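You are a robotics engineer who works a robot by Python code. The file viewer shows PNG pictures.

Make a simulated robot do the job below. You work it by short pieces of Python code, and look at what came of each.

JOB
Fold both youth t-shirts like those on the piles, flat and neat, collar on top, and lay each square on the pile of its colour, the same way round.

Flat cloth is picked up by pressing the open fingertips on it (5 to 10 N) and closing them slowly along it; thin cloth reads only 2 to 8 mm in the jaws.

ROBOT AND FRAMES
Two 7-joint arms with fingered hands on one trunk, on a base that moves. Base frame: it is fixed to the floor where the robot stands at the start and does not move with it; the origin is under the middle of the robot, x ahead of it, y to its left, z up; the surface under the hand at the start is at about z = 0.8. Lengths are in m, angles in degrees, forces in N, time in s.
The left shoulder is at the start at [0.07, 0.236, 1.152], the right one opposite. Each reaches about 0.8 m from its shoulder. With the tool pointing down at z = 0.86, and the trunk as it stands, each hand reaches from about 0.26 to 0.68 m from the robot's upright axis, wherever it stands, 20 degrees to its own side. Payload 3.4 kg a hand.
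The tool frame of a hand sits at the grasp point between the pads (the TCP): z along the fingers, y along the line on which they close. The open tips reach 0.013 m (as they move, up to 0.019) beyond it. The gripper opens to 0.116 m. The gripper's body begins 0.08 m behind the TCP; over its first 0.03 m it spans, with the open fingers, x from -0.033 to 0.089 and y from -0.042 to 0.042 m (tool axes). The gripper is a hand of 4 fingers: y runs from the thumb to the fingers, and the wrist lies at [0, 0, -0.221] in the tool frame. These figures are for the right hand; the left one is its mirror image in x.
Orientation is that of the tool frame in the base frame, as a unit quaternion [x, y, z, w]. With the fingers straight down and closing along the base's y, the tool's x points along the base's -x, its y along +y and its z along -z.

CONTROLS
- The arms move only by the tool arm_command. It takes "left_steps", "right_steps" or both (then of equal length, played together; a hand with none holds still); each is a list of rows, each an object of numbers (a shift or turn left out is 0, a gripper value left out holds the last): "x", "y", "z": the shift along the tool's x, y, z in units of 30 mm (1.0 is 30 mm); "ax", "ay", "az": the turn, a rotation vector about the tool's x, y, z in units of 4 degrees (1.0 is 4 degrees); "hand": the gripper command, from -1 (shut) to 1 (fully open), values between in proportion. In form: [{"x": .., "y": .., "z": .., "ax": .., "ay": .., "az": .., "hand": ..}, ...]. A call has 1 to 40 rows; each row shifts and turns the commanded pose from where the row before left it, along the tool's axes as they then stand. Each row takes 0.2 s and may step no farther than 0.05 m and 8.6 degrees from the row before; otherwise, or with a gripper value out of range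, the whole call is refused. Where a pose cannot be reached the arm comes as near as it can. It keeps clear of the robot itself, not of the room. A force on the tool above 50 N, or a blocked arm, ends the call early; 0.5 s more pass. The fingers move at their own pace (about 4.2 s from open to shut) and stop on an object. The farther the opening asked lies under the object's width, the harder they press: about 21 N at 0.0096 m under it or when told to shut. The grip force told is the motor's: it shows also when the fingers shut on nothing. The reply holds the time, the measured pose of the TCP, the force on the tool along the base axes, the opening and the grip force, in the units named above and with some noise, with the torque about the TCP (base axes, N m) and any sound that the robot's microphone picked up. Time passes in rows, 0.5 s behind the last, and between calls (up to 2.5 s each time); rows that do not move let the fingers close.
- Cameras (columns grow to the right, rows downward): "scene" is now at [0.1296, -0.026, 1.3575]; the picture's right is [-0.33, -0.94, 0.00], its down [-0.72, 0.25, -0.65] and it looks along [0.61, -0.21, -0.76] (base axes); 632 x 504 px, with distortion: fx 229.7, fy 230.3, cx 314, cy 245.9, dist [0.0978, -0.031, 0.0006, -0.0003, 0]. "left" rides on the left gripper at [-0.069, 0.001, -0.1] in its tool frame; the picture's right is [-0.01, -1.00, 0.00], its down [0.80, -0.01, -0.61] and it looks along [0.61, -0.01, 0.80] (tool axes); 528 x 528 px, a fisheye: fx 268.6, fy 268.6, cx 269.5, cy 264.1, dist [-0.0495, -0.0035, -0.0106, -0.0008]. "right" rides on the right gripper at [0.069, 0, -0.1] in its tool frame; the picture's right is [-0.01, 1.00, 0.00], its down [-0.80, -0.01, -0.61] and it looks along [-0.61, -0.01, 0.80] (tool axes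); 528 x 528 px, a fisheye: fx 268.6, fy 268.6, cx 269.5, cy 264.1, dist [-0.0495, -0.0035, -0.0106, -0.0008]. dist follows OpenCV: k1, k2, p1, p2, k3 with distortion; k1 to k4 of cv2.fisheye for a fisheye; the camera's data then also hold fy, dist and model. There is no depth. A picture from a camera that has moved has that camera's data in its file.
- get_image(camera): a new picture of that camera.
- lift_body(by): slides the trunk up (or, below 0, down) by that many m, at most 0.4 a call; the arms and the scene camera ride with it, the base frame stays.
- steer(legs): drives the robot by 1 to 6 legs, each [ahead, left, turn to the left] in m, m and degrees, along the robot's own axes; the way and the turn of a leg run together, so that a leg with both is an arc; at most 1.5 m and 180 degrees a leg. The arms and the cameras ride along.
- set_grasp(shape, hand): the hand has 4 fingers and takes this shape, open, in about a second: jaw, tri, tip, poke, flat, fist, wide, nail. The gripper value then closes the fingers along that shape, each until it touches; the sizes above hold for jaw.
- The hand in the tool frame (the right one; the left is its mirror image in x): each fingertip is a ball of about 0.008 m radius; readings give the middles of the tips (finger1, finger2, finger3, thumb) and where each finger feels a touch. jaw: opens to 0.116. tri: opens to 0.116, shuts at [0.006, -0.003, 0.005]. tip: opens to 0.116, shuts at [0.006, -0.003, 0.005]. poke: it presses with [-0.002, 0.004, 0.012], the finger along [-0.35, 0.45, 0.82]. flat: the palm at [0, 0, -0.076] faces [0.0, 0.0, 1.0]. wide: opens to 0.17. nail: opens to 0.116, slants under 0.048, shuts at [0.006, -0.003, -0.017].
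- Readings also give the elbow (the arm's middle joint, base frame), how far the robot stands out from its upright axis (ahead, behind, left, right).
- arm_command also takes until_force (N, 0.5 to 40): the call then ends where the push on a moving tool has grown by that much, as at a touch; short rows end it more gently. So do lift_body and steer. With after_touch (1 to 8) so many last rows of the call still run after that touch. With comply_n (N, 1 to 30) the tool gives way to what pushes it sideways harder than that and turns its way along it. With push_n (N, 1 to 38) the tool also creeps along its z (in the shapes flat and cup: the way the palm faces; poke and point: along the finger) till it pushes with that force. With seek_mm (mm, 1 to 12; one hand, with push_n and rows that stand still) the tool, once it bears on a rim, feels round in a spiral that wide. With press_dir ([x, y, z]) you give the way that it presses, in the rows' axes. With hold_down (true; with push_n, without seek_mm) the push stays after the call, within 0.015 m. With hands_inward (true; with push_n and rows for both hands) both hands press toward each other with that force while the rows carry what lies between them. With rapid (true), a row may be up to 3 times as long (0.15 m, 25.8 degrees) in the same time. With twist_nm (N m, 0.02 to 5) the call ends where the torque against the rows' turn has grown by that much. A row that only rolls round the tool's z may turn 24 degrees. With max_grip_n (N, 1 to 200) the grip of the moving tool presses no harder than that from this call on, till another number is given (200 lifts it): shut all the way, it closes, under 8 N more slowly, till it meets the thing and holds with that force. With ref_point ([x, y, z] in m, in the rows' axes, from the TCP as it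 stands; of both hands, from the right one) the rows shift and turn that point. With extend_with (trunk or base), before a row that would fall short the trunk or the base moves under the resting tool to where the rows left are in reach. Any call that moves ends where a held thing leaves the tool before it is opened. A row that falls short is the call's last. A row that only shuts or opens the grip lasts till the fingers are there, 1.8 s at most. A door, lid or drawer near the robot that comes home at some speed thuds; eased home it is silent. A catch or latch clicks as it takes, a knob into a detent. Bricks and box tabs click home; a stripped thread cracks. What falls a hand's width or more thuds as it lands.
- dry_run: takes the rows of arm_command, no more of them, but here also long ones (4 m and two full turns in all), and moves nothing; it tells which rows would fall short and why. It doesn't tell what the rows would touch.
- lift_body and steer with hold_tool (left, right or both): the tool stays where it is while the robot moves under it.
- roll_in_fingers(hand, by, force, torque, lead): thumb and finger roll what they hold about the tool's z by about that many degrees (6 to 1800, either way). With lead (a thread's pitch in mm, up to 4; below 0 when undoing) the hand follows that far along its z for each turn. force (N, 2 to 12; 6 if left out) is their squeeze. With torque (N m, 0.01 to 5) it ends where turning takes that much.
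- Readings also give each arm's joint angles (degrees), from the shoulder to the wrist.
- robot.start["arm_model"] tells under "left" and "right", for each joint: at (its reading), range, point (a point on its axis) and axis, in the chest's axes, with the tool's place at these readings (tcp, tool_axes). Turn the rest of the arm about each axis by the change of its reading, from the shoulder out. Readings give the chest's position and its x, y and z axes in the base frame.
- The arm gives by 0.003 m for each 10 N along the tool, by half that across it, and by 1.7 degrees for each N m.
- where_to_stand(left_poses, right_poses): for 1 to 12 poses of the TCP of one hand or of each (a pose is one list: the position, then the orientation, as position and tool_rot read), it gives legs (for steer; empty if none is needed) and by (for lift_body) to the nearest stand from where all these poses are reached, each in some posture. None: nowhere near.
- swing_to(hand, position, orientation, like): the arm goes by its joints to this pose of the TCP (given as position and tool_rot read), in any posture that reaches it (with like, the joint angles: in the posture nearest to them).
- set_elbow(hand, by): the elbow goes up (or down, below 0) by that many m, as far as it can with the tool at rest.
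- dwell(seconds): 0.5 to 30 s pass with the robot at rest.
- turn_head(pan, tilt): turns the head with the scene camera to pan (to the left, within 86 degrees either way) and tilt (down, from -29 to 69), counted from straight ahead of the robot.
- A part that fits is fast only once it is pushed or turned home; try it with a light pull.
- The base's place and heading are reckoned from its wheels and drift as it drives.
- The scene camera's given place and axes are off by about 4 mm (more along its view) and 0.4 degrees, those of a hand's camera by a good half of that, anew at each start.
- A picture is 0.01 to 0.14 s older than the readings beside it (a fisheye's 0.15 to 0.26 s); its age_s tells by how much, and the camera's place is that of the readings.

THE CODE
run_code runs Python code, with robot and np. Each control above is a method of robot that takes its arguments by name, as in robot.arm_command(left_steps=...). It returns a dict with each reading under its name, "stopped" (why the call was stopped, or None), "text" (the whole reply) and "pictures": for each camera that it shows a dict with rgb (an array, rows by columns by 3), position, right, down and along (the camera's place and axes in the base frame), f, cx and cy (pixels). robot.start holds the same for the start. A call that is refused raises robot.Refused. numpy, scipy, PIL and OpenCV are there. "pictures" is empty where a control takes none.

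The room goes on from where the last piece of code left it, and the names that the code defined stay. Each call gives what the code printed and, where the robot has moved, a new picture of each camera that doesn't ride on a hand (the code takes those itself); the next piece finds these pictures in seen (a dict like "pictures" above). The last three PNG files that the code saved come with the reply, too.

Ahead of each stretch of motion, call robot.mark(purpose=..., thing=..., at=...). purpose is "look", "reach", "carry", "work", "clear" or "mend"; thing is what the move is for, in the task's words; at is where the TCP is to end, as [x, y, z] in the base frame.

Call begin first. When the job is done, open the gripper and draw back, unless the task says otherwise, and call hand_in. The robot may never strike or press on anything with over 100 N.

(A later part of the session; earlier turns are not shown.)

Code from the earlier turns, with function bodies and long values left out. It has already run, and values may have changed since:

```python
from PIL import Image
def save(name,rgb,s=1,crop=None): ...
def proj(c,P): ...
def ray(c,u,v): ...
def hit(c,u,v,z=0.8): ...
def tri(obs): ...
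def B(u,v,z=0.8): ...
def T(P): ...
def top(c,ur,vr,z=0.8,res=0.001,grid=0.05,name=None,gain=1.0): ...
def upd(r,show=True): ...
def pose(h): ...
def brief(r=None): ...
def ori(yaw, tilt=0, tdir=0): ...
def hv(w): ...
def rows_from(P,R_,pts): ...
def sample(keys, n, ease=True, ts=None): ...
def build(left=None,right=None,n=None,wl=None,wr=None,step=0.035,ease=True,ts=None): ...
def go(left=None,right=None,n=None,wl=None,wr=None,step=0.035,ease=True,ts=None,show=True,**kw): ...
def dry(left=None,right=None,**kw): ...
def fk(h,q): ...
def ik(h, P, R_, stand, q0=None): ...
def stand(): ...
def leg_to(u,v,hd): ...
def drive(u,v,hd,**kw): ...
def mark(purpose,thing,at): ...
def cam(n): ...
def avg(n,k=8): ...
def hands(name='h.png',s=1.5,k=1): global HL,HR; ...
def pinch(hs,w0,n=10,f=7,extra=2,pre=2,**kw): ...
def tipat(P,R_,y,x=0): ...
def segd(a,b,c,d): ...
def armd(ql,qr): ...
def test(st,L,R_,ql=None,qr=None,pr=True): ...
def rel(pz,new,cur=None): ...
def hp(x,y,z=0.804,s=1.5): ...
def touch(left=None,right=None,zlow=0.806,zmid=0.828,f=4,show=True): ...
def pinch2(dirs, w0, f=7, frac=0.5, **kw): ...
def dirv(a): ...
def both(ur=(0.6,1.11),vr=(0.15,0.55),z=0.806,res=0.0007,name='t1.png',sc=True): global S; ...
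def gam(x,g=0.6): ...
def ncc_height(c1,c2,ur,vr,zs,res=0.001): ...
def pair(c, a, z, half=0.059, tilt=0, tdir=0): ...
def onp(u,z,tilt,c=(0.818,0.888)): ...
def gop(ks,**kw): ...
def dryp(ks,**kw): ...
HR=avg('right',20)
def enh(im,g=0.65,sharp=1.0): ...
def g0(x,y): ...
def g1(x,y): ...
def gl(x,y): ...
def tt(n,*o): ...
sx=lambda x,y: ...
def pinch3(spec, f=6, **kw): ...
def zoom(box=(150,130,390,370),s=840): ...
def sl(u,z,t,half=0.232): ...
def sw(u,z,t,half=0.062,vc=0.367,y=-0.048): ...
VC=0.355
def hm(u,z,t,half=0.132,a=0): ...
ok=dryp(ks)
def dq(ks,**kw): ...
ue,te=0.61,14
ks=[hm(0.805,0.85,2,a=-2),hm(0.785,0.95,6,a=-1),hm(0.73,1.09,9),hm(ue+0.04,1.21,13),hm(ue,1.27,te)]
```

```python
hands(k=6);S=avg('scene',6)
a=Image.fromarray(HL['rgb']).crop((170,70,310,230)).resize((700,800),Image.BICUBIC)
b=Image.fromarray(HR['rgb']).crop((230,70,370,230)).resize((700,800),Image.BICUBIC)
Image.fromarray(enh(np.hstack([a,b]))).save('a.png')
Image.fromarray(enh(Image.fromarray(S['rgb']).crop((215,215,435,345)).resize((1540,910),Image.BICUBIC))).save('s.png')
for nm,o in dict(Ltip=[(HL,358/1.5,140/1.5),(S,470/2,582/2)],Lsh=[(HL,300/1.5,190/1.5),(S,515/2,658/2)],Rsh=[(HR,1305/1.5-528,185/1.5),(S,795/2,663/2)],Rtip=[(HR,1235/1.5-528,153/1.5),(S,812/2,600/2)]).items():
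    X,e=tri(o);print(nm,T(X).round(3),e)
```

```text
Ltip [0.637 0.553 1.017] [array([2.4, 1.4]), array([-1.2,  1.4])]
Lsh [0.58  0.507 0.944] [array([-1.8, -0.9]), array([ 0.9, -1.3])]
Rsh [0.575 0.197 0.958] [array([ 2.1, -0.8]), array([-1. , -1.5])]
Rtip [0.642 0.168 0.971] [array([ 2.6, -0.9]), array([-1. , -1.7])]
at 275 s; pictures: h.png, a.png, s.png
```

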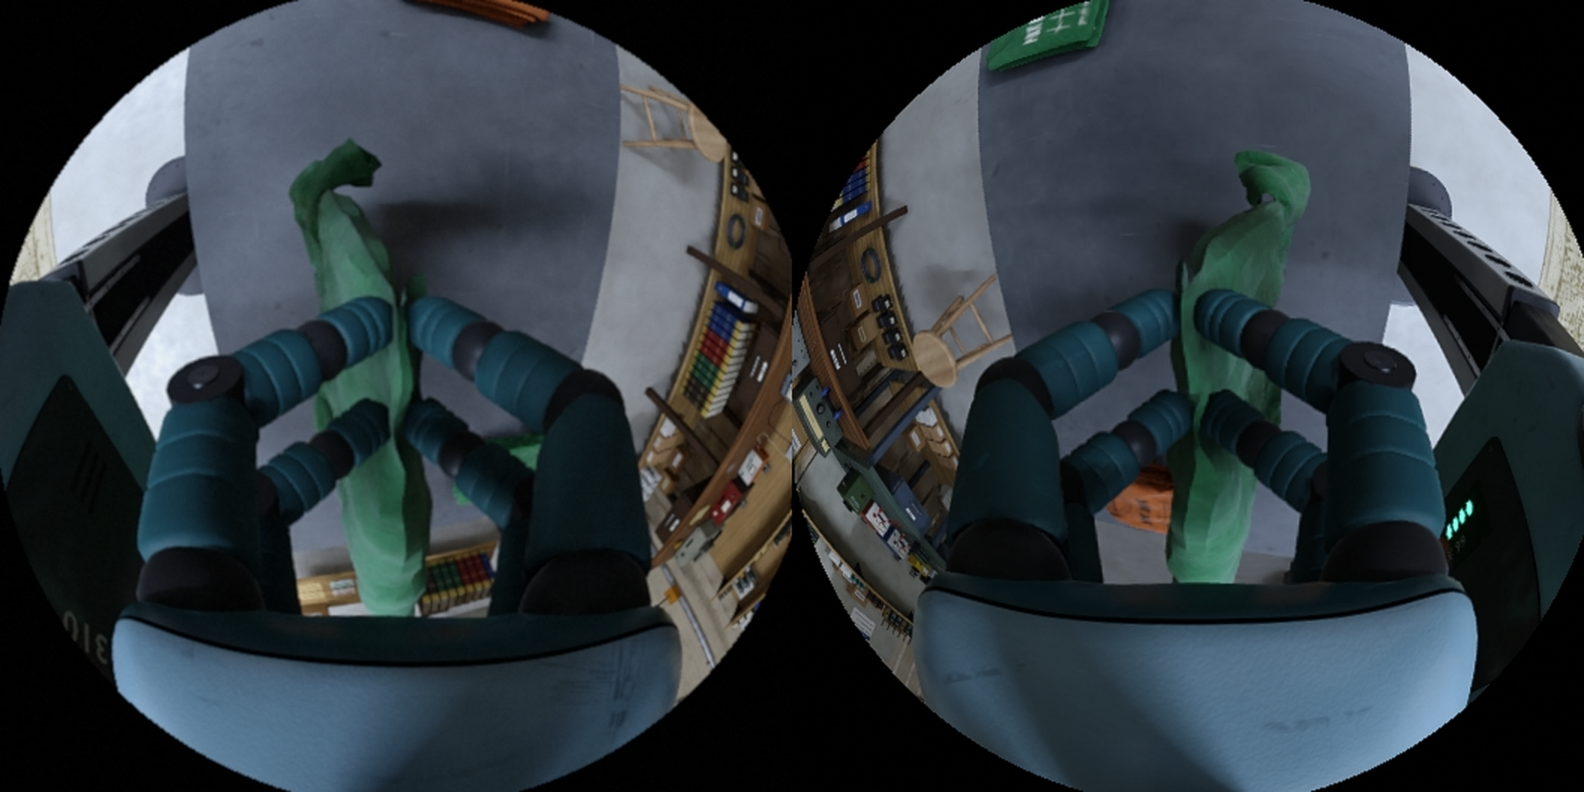

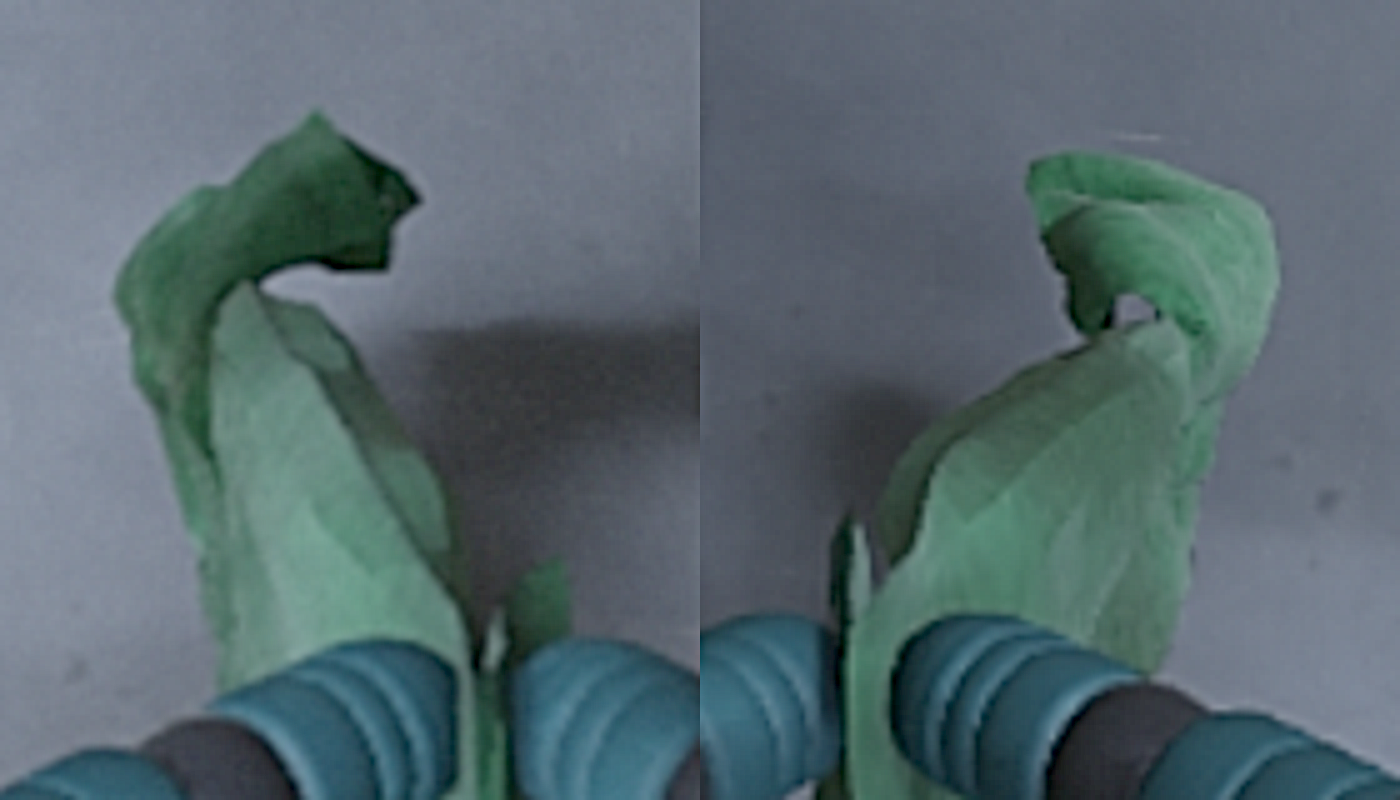

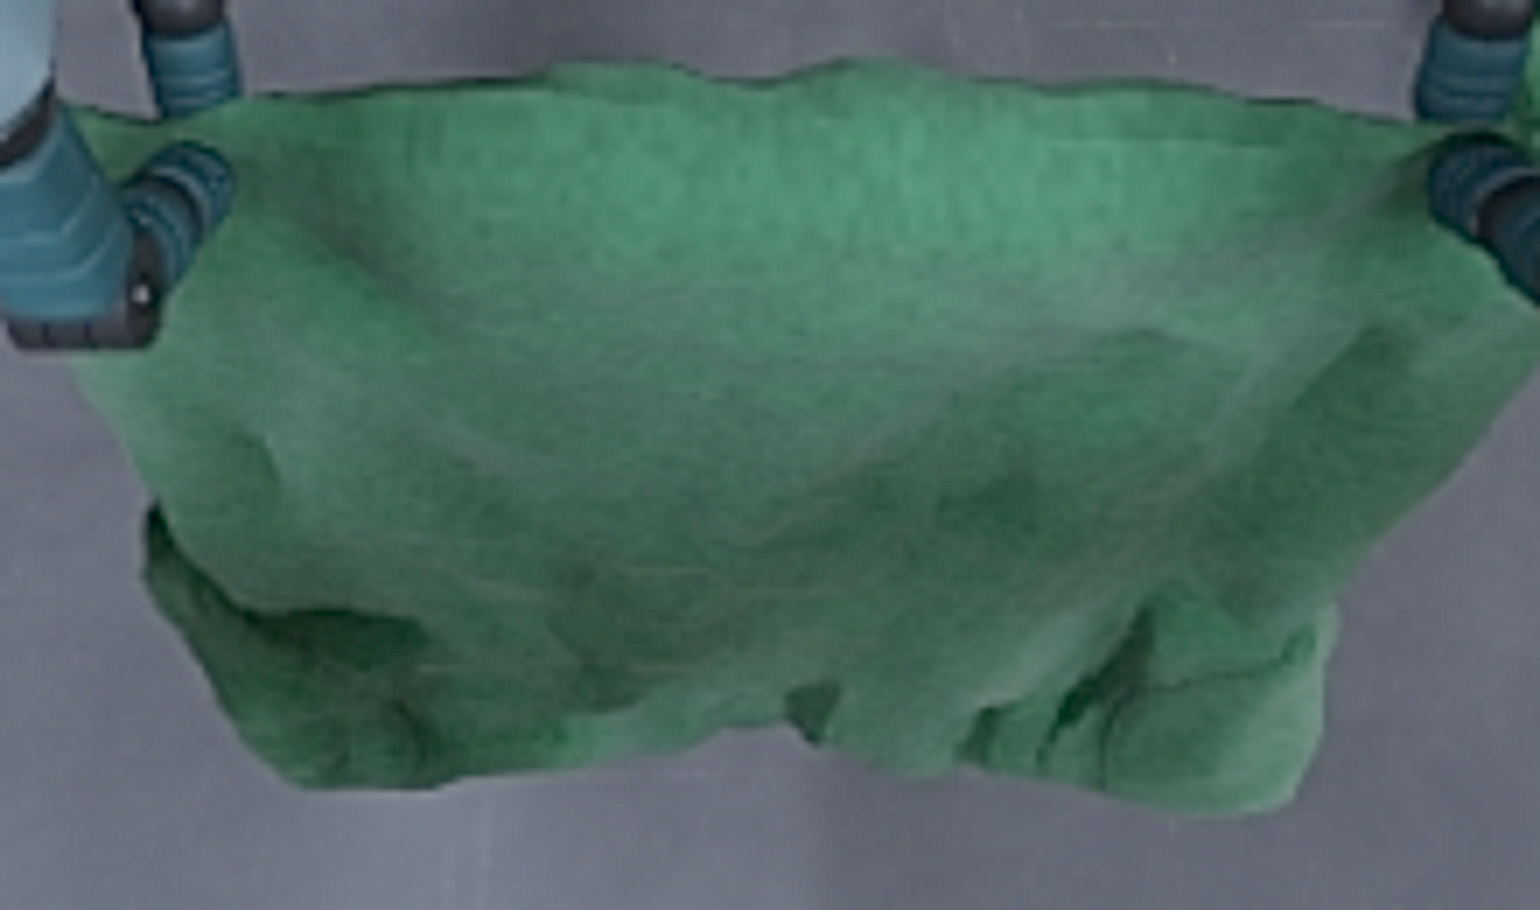

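```python
mark('carry','green t-shirt',B(0.985,0.487,0.835))
upd(robot.lift_body(by=-0.065))
ks=[hm(0.66,1.18,17),hm(0.715,1.145,20)]
if dq(ks,step=0.022):
    gop(ks,step=0.022)
hands(k=3);S=avg('scene',4)
Image.fromarray(enh(Image.fromarray(S['rgb']).crop((195,205,455,375)).resize((1560,1020),Image.BICUBIC))).save('s.png')
```

```text
t=276.3 stop=None 
 l T=[0.6117 0.4853 1.2049] zdir=[ 0.24 -0.   -0.97] ydir=[-0.97 -0.   -0.24] w=0.0103 g=10.8 F=[ 0.4 -0.7  0.3] q=[117  42 -69 136 -61 103  98]
 r T=[0.6102 0.2227 1.2041] zdir=[ 0.24  0.   -0.97] ydir=[-0.97  0.   -0.24] w=0.0097 g=10.5 F=[ 1.4 -0.4  0.6] q=[127  58 -77 141 -56 100  88]
 base T=[0.332 0.378] hd=0.4 chestz=1.237
every row is in reach

t=278.3 stop=None 
 l T=[0.7151 0.4877 1.1442] zdir=[ 0.34  0.01 -0.94] ydir=[-0.94 -0.   -0.34] w=0.0103 g=11.1 F=[ 0.2 -1.3 -0.3] q=[106  44 -81 131 -88  97  87]
 r T=[0.7147 0.2227 1.1445] zdir=[ 0.34 -0.   -0.94] ydir=[-0.94 -0.   -0.34] w=0.0097 g=11.1 F=[ 0.4 -0.6  0.1] q=[114  57 -88 136 -84  93  80]
 base T=[0.332 0.378] hd=0.4 chestz=1.238
  >left joints allow a turn about the tool's z of: [250.0, -80.0]
  >right joints allow a turn about the tool's z of: [90.0, -250.0]
at 279 s; pictures: scene, h.png, s.png
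```

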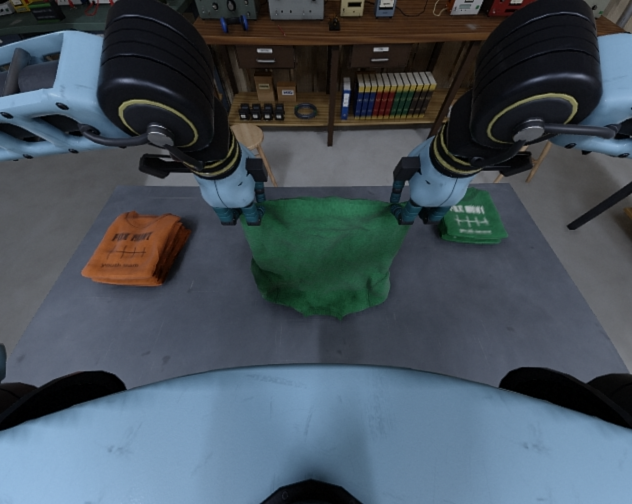

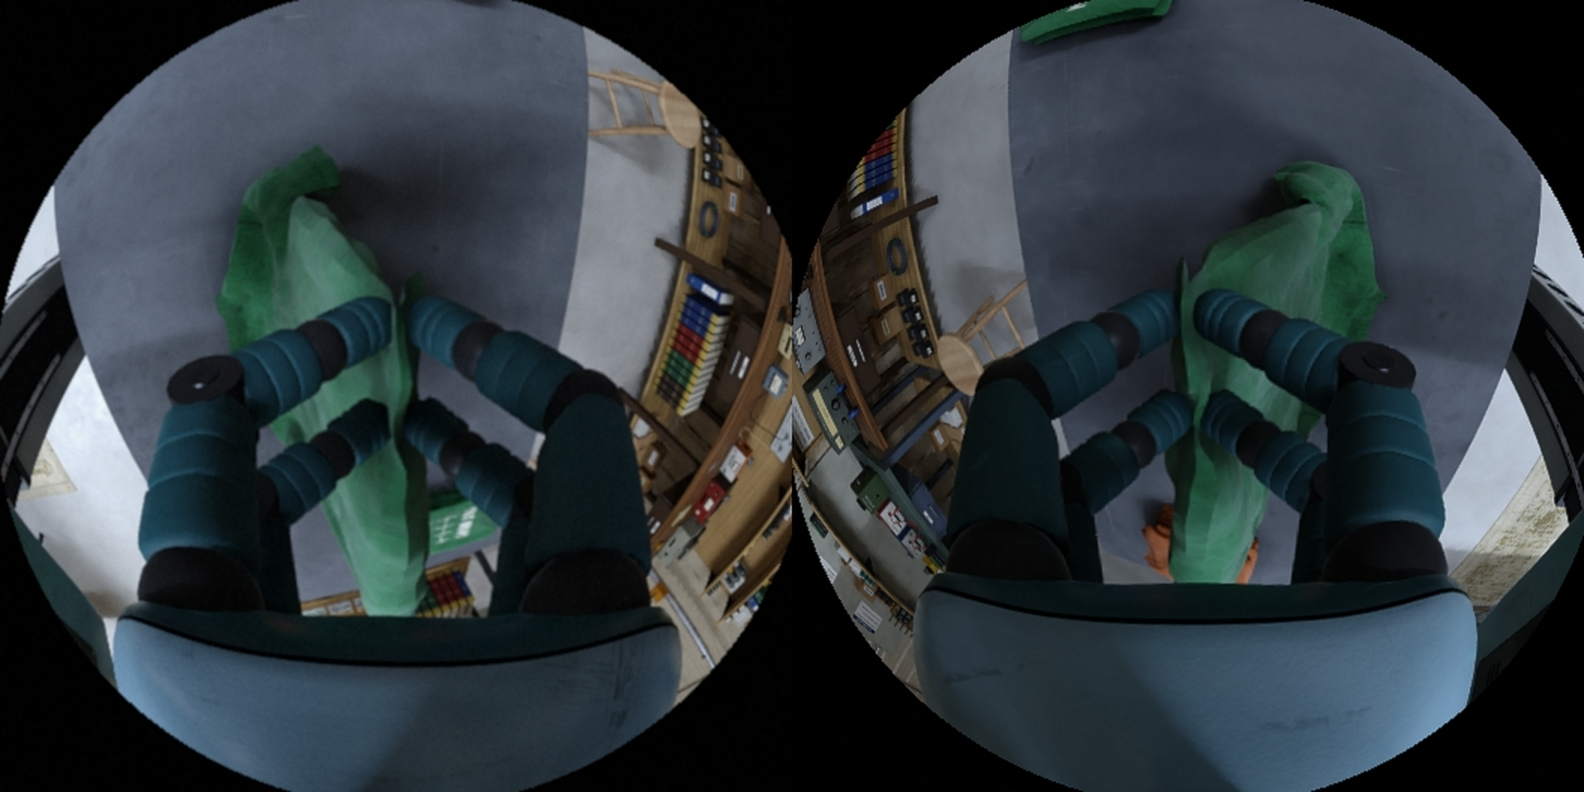

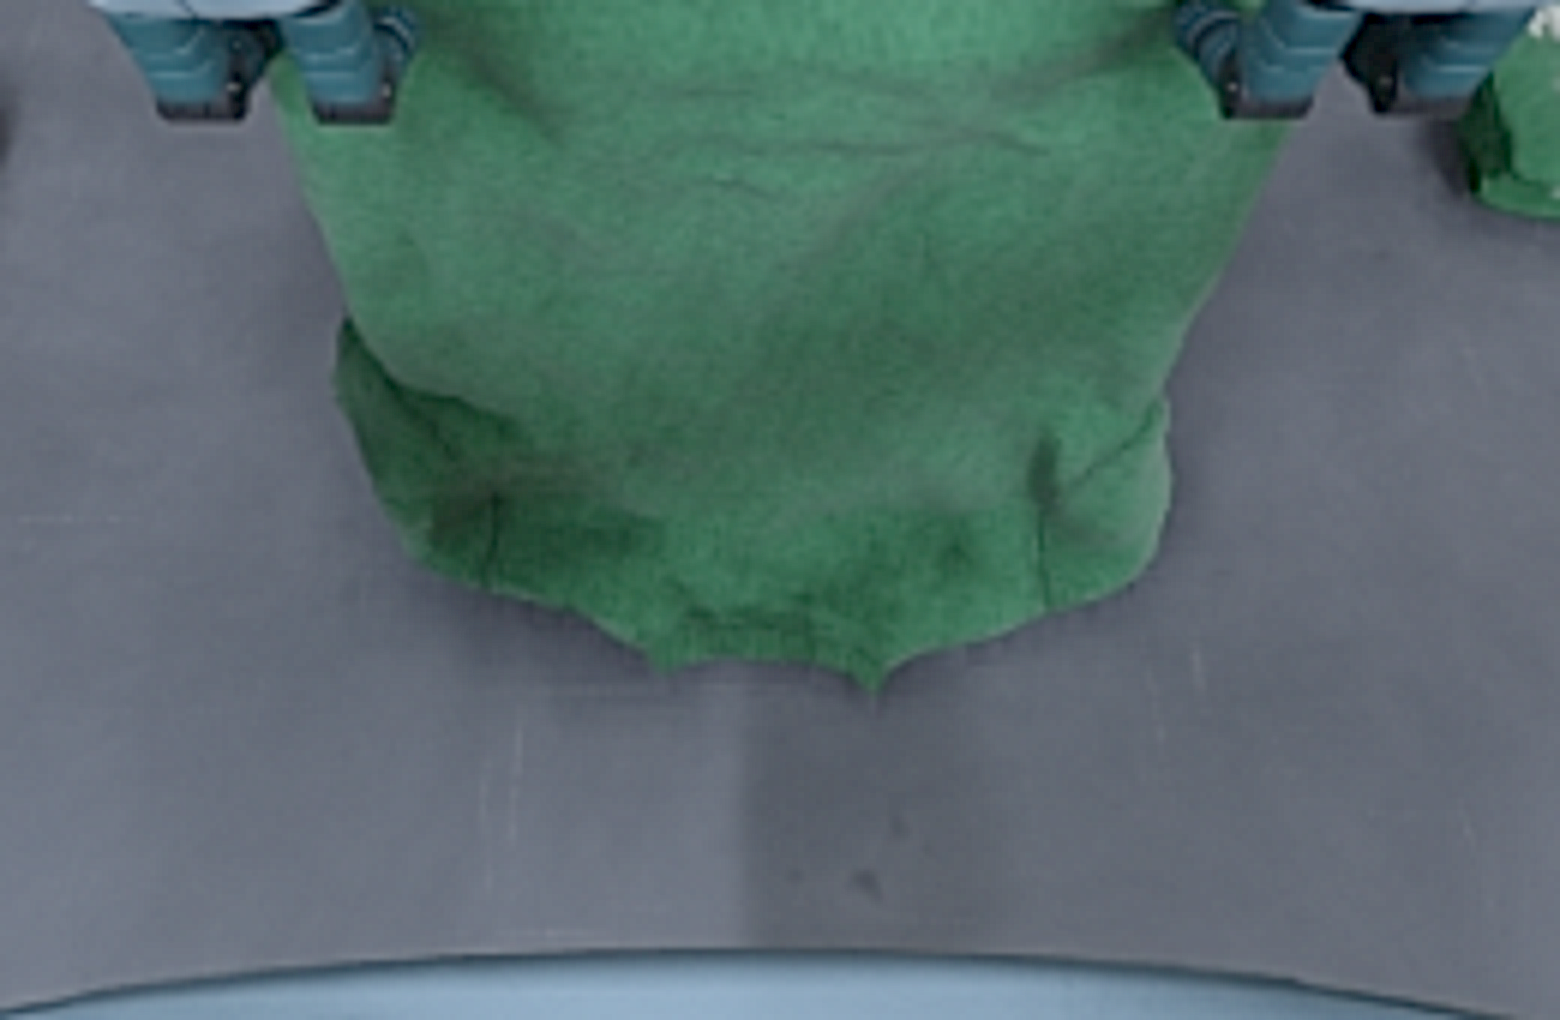

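```python
for p in[(665,668),(875,690)]: print(T(hit(S,195+p[0]/6,205+p[1]/6,0.805)).round(3))
hands(k=8)
a=Image.fromarray(HL['rgb']).crop((130,80,270,240)).resize((700,800),Image.BICUBIC)
b=Image.fromarray(HR['rgb']).crop((270,80,410,240)).resize((700,800),Image.BICUBIC)
Image.fromarray(enh(np.hstack([a,b]))).save('a.png')
```

```text
[0.625 0.402 0.805]
[0.617 0.308 0.805]
at 279 s; pictures: h.png, a.png
```

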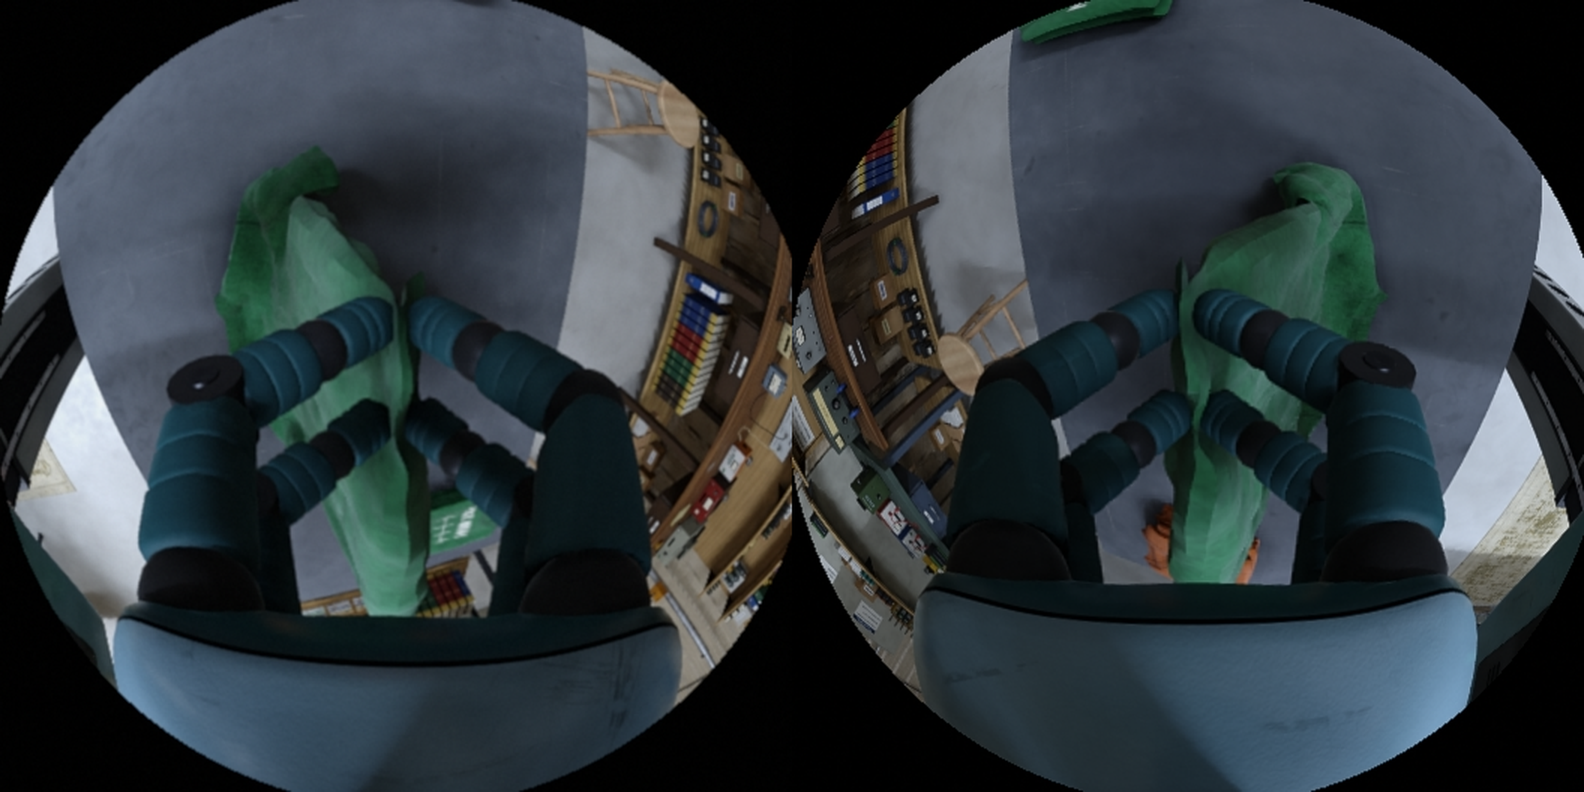

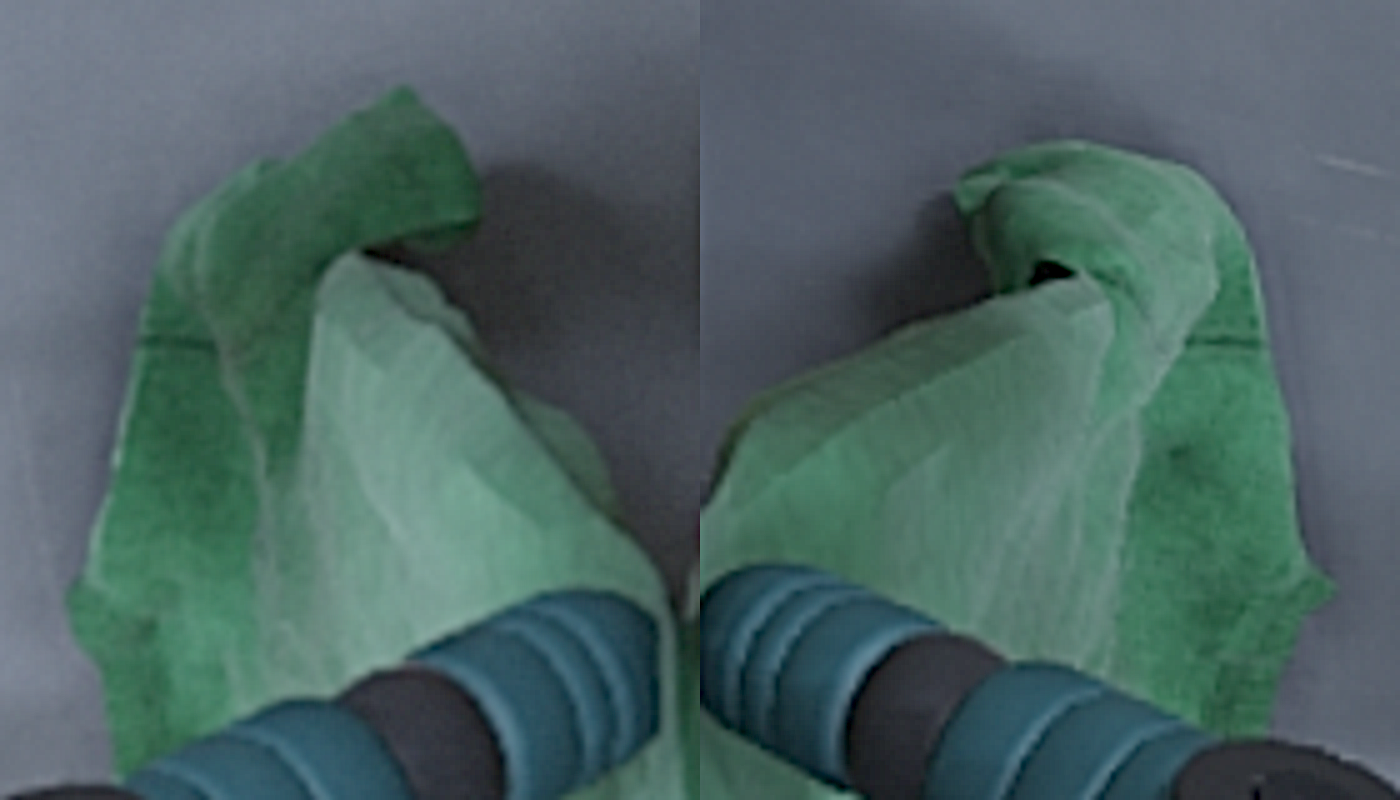

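```python
def hq(u,v,z,t,half=0.1325,a=0): return pair((u,v),a,z,half=half,tilt=t)
ks=[hq(0.725,0.375,1.125,20),hq(0.735,0.42,1.112,20),hq(0.74,0.47,1.105,21)]
def look2():
    global S
    hands(k=5);S=avg('scene',4)
    a=Image.fromarray(HL['rgb']).crop((90,60,290,260)).resize((800,800),Image.BICUBIC)
    b=Image.fromarray(HR['rgb']).crop((250,60,450,260)).resize((800,800),Image.BICUBIC)
    Image.fromarray(enh(np.hstack([a,b]))).save('a.png')
    Image.fromarray(enh(Image.fromarray(S['rgb']).crop((165,185,455,355)).resize((1450,850),Image.BICUBIC))).save('s.png')
if dq(ks,step=0.022):
    mark('work','green t-shirt right sleeve',ks[-1][0][0])
    gop(ks,step=0.022)
look2()
```

```text
every row is in reach

t=282.3 stop=None 
 l T=[0.7404 0.6031 1.1057] zdir=[ 0.36 -0.   -0.93] ydir=[-0.93  0.   -0.36] w=0.0103 g=11.1 F=[ 0.2 -1.4 -0.4] q=[ 99  71 -82 136 -95  90  65]
 r T=[0.7409 0.338  1.1057] zdir=[ 0.36  0.   -0.93] ydir=[-0.93 -0.   -0.36] w=0.0097 g=11.1 F=[ 1.  -0.3  0.4] q=[110  30 -93 123 -93  88  93]
 base T=[0.332 0.378] hd=0.4 chestz=1.237
  >left joints allow a turn about the tool's z of: [230.0, -100.0]
  >right joints allow a turn about the tool's z of: [80.0, -260.0]
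at 282 s; pictures: scene, h.png, a.png, s.png
```

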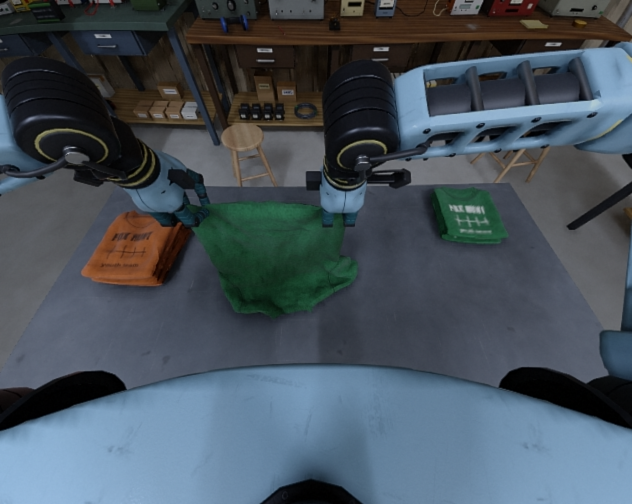

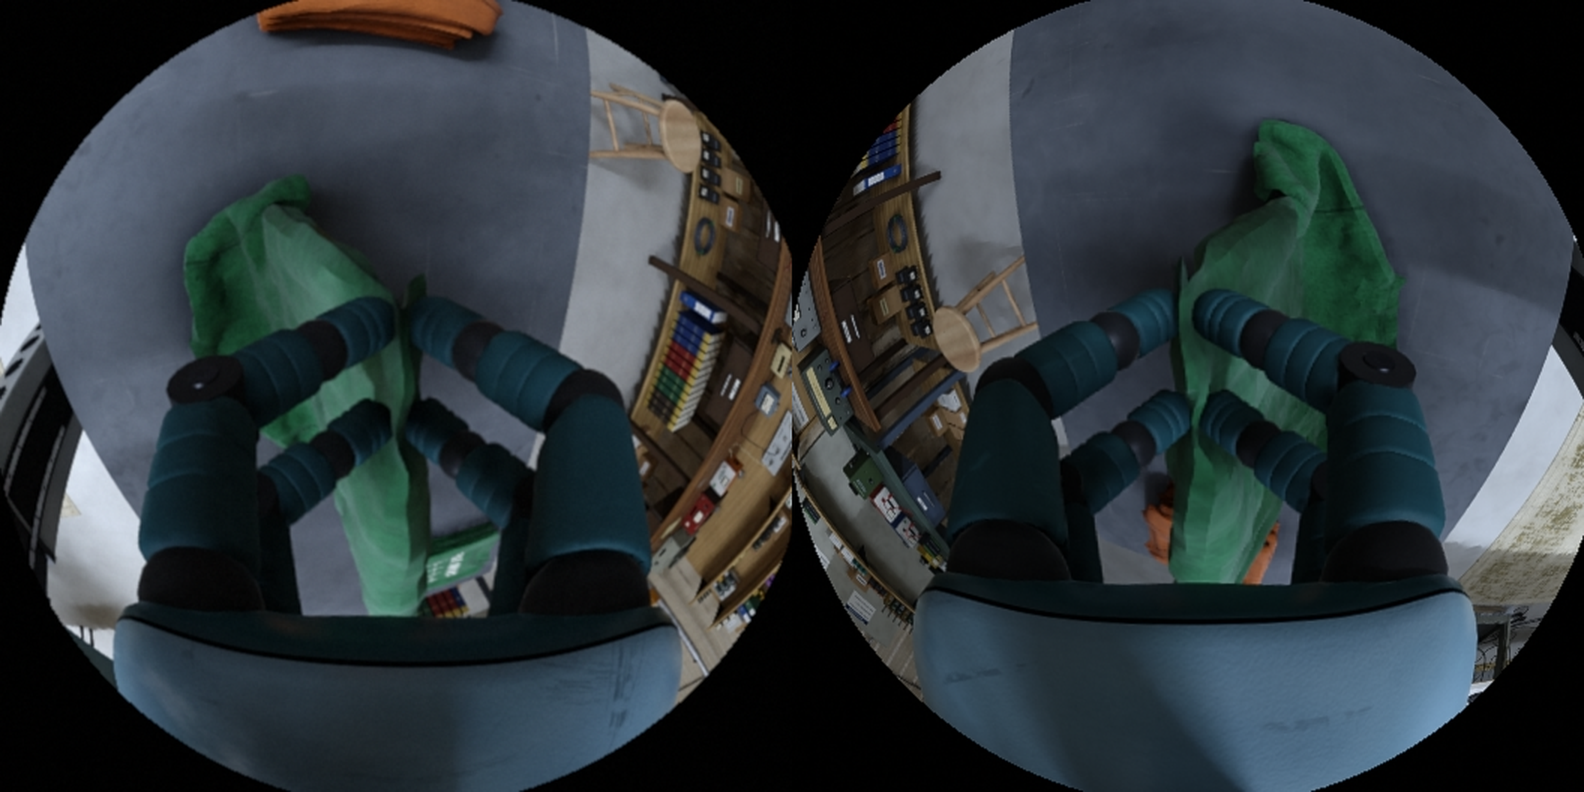

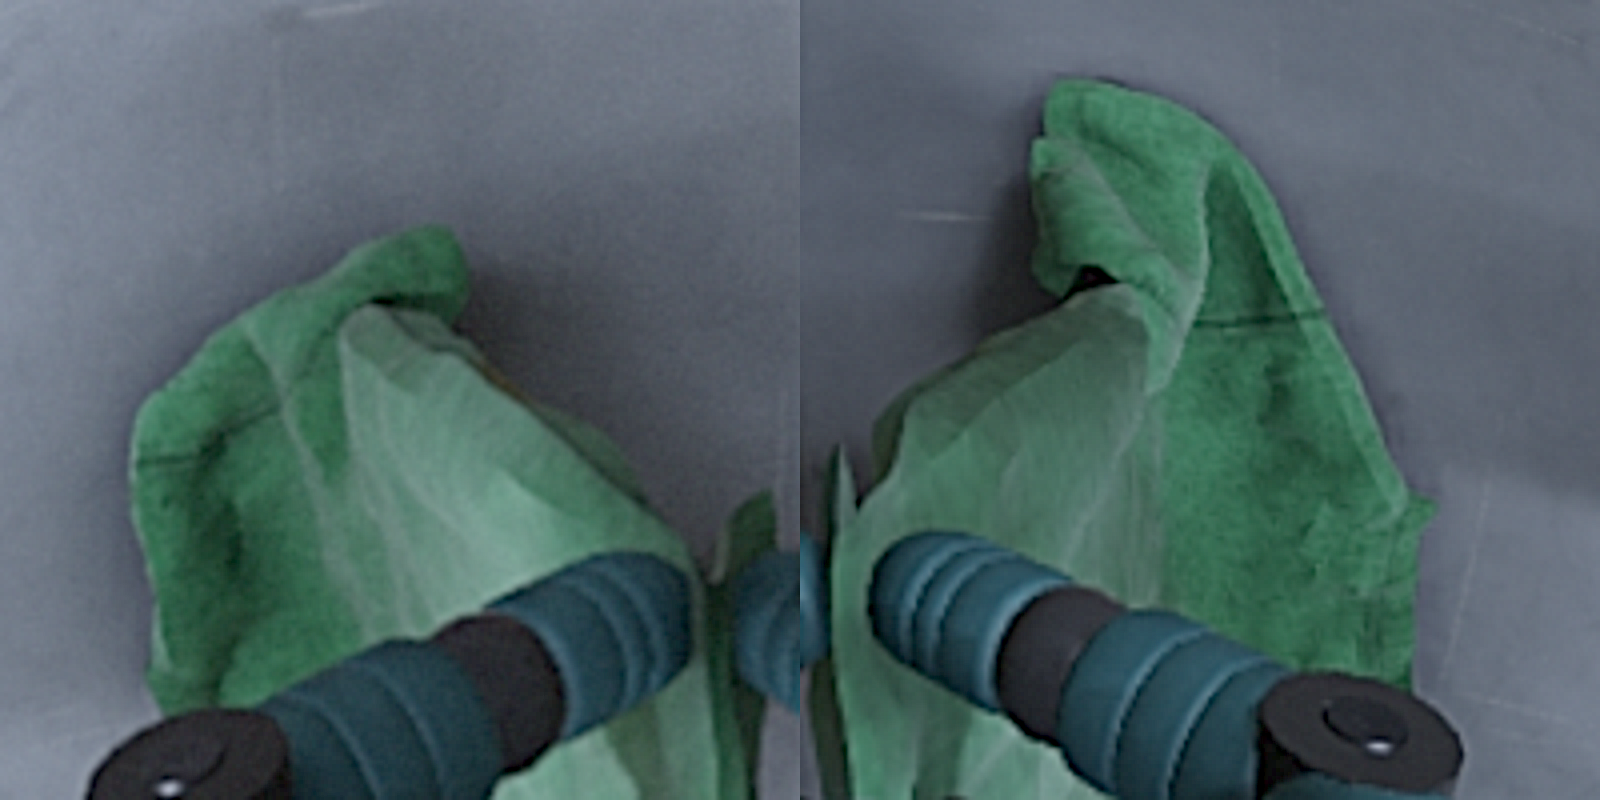

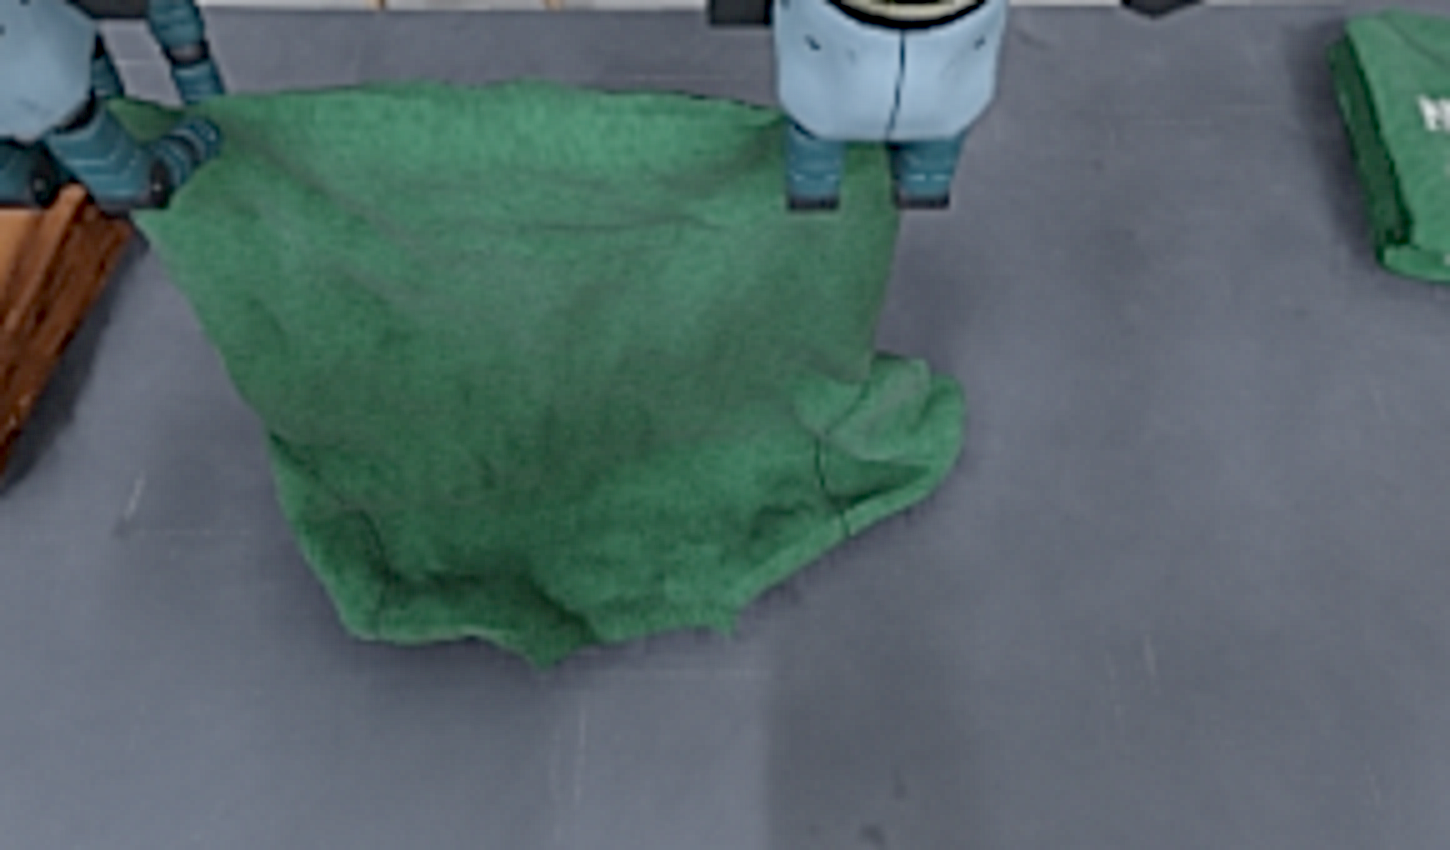

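```python
ks=[hq(0.755,0.44,1.093,21),hq(0.765,0.385,1.09,22)]
if dq(ks,step=0.022):
    mark('work','green t-shirt left sleeve',ks[-1][0][0])
    gop(ks,step=0.022)
look2()
```

```text
every row is in reach

t=284.3 stop=None 
 l T=[0.7649 0.5162 1.0908] zdir=[ 0.38  0.   -0.93] ydir=[-0.93  0.   -0.38] w=0.0103 g=11.0 F=[ 0.3 -1.4 -0.3] q=[  99   50  -87  129 -101   90   78]
 r T=[0.7643 0.2514 1.0892] zdir=[ 0.37 -0.   -0.93] ydir=[-0.93  0.   -0.37] w=0.0097 g=10.5 F=[ 0.9 -0.5  0.8] q=[109  49 -97 129 -97  84  82]
 base T=[0.332 0.378] hd=0.4 chestz=1.237
  >left joints allow a turn about the tool's z of: [250.0, -90.0]
  >right joints allow a turn about the tool's z of: [90.0, -250.0]
at 285 s; pictures: scene, h.png, a.png, s.png
```

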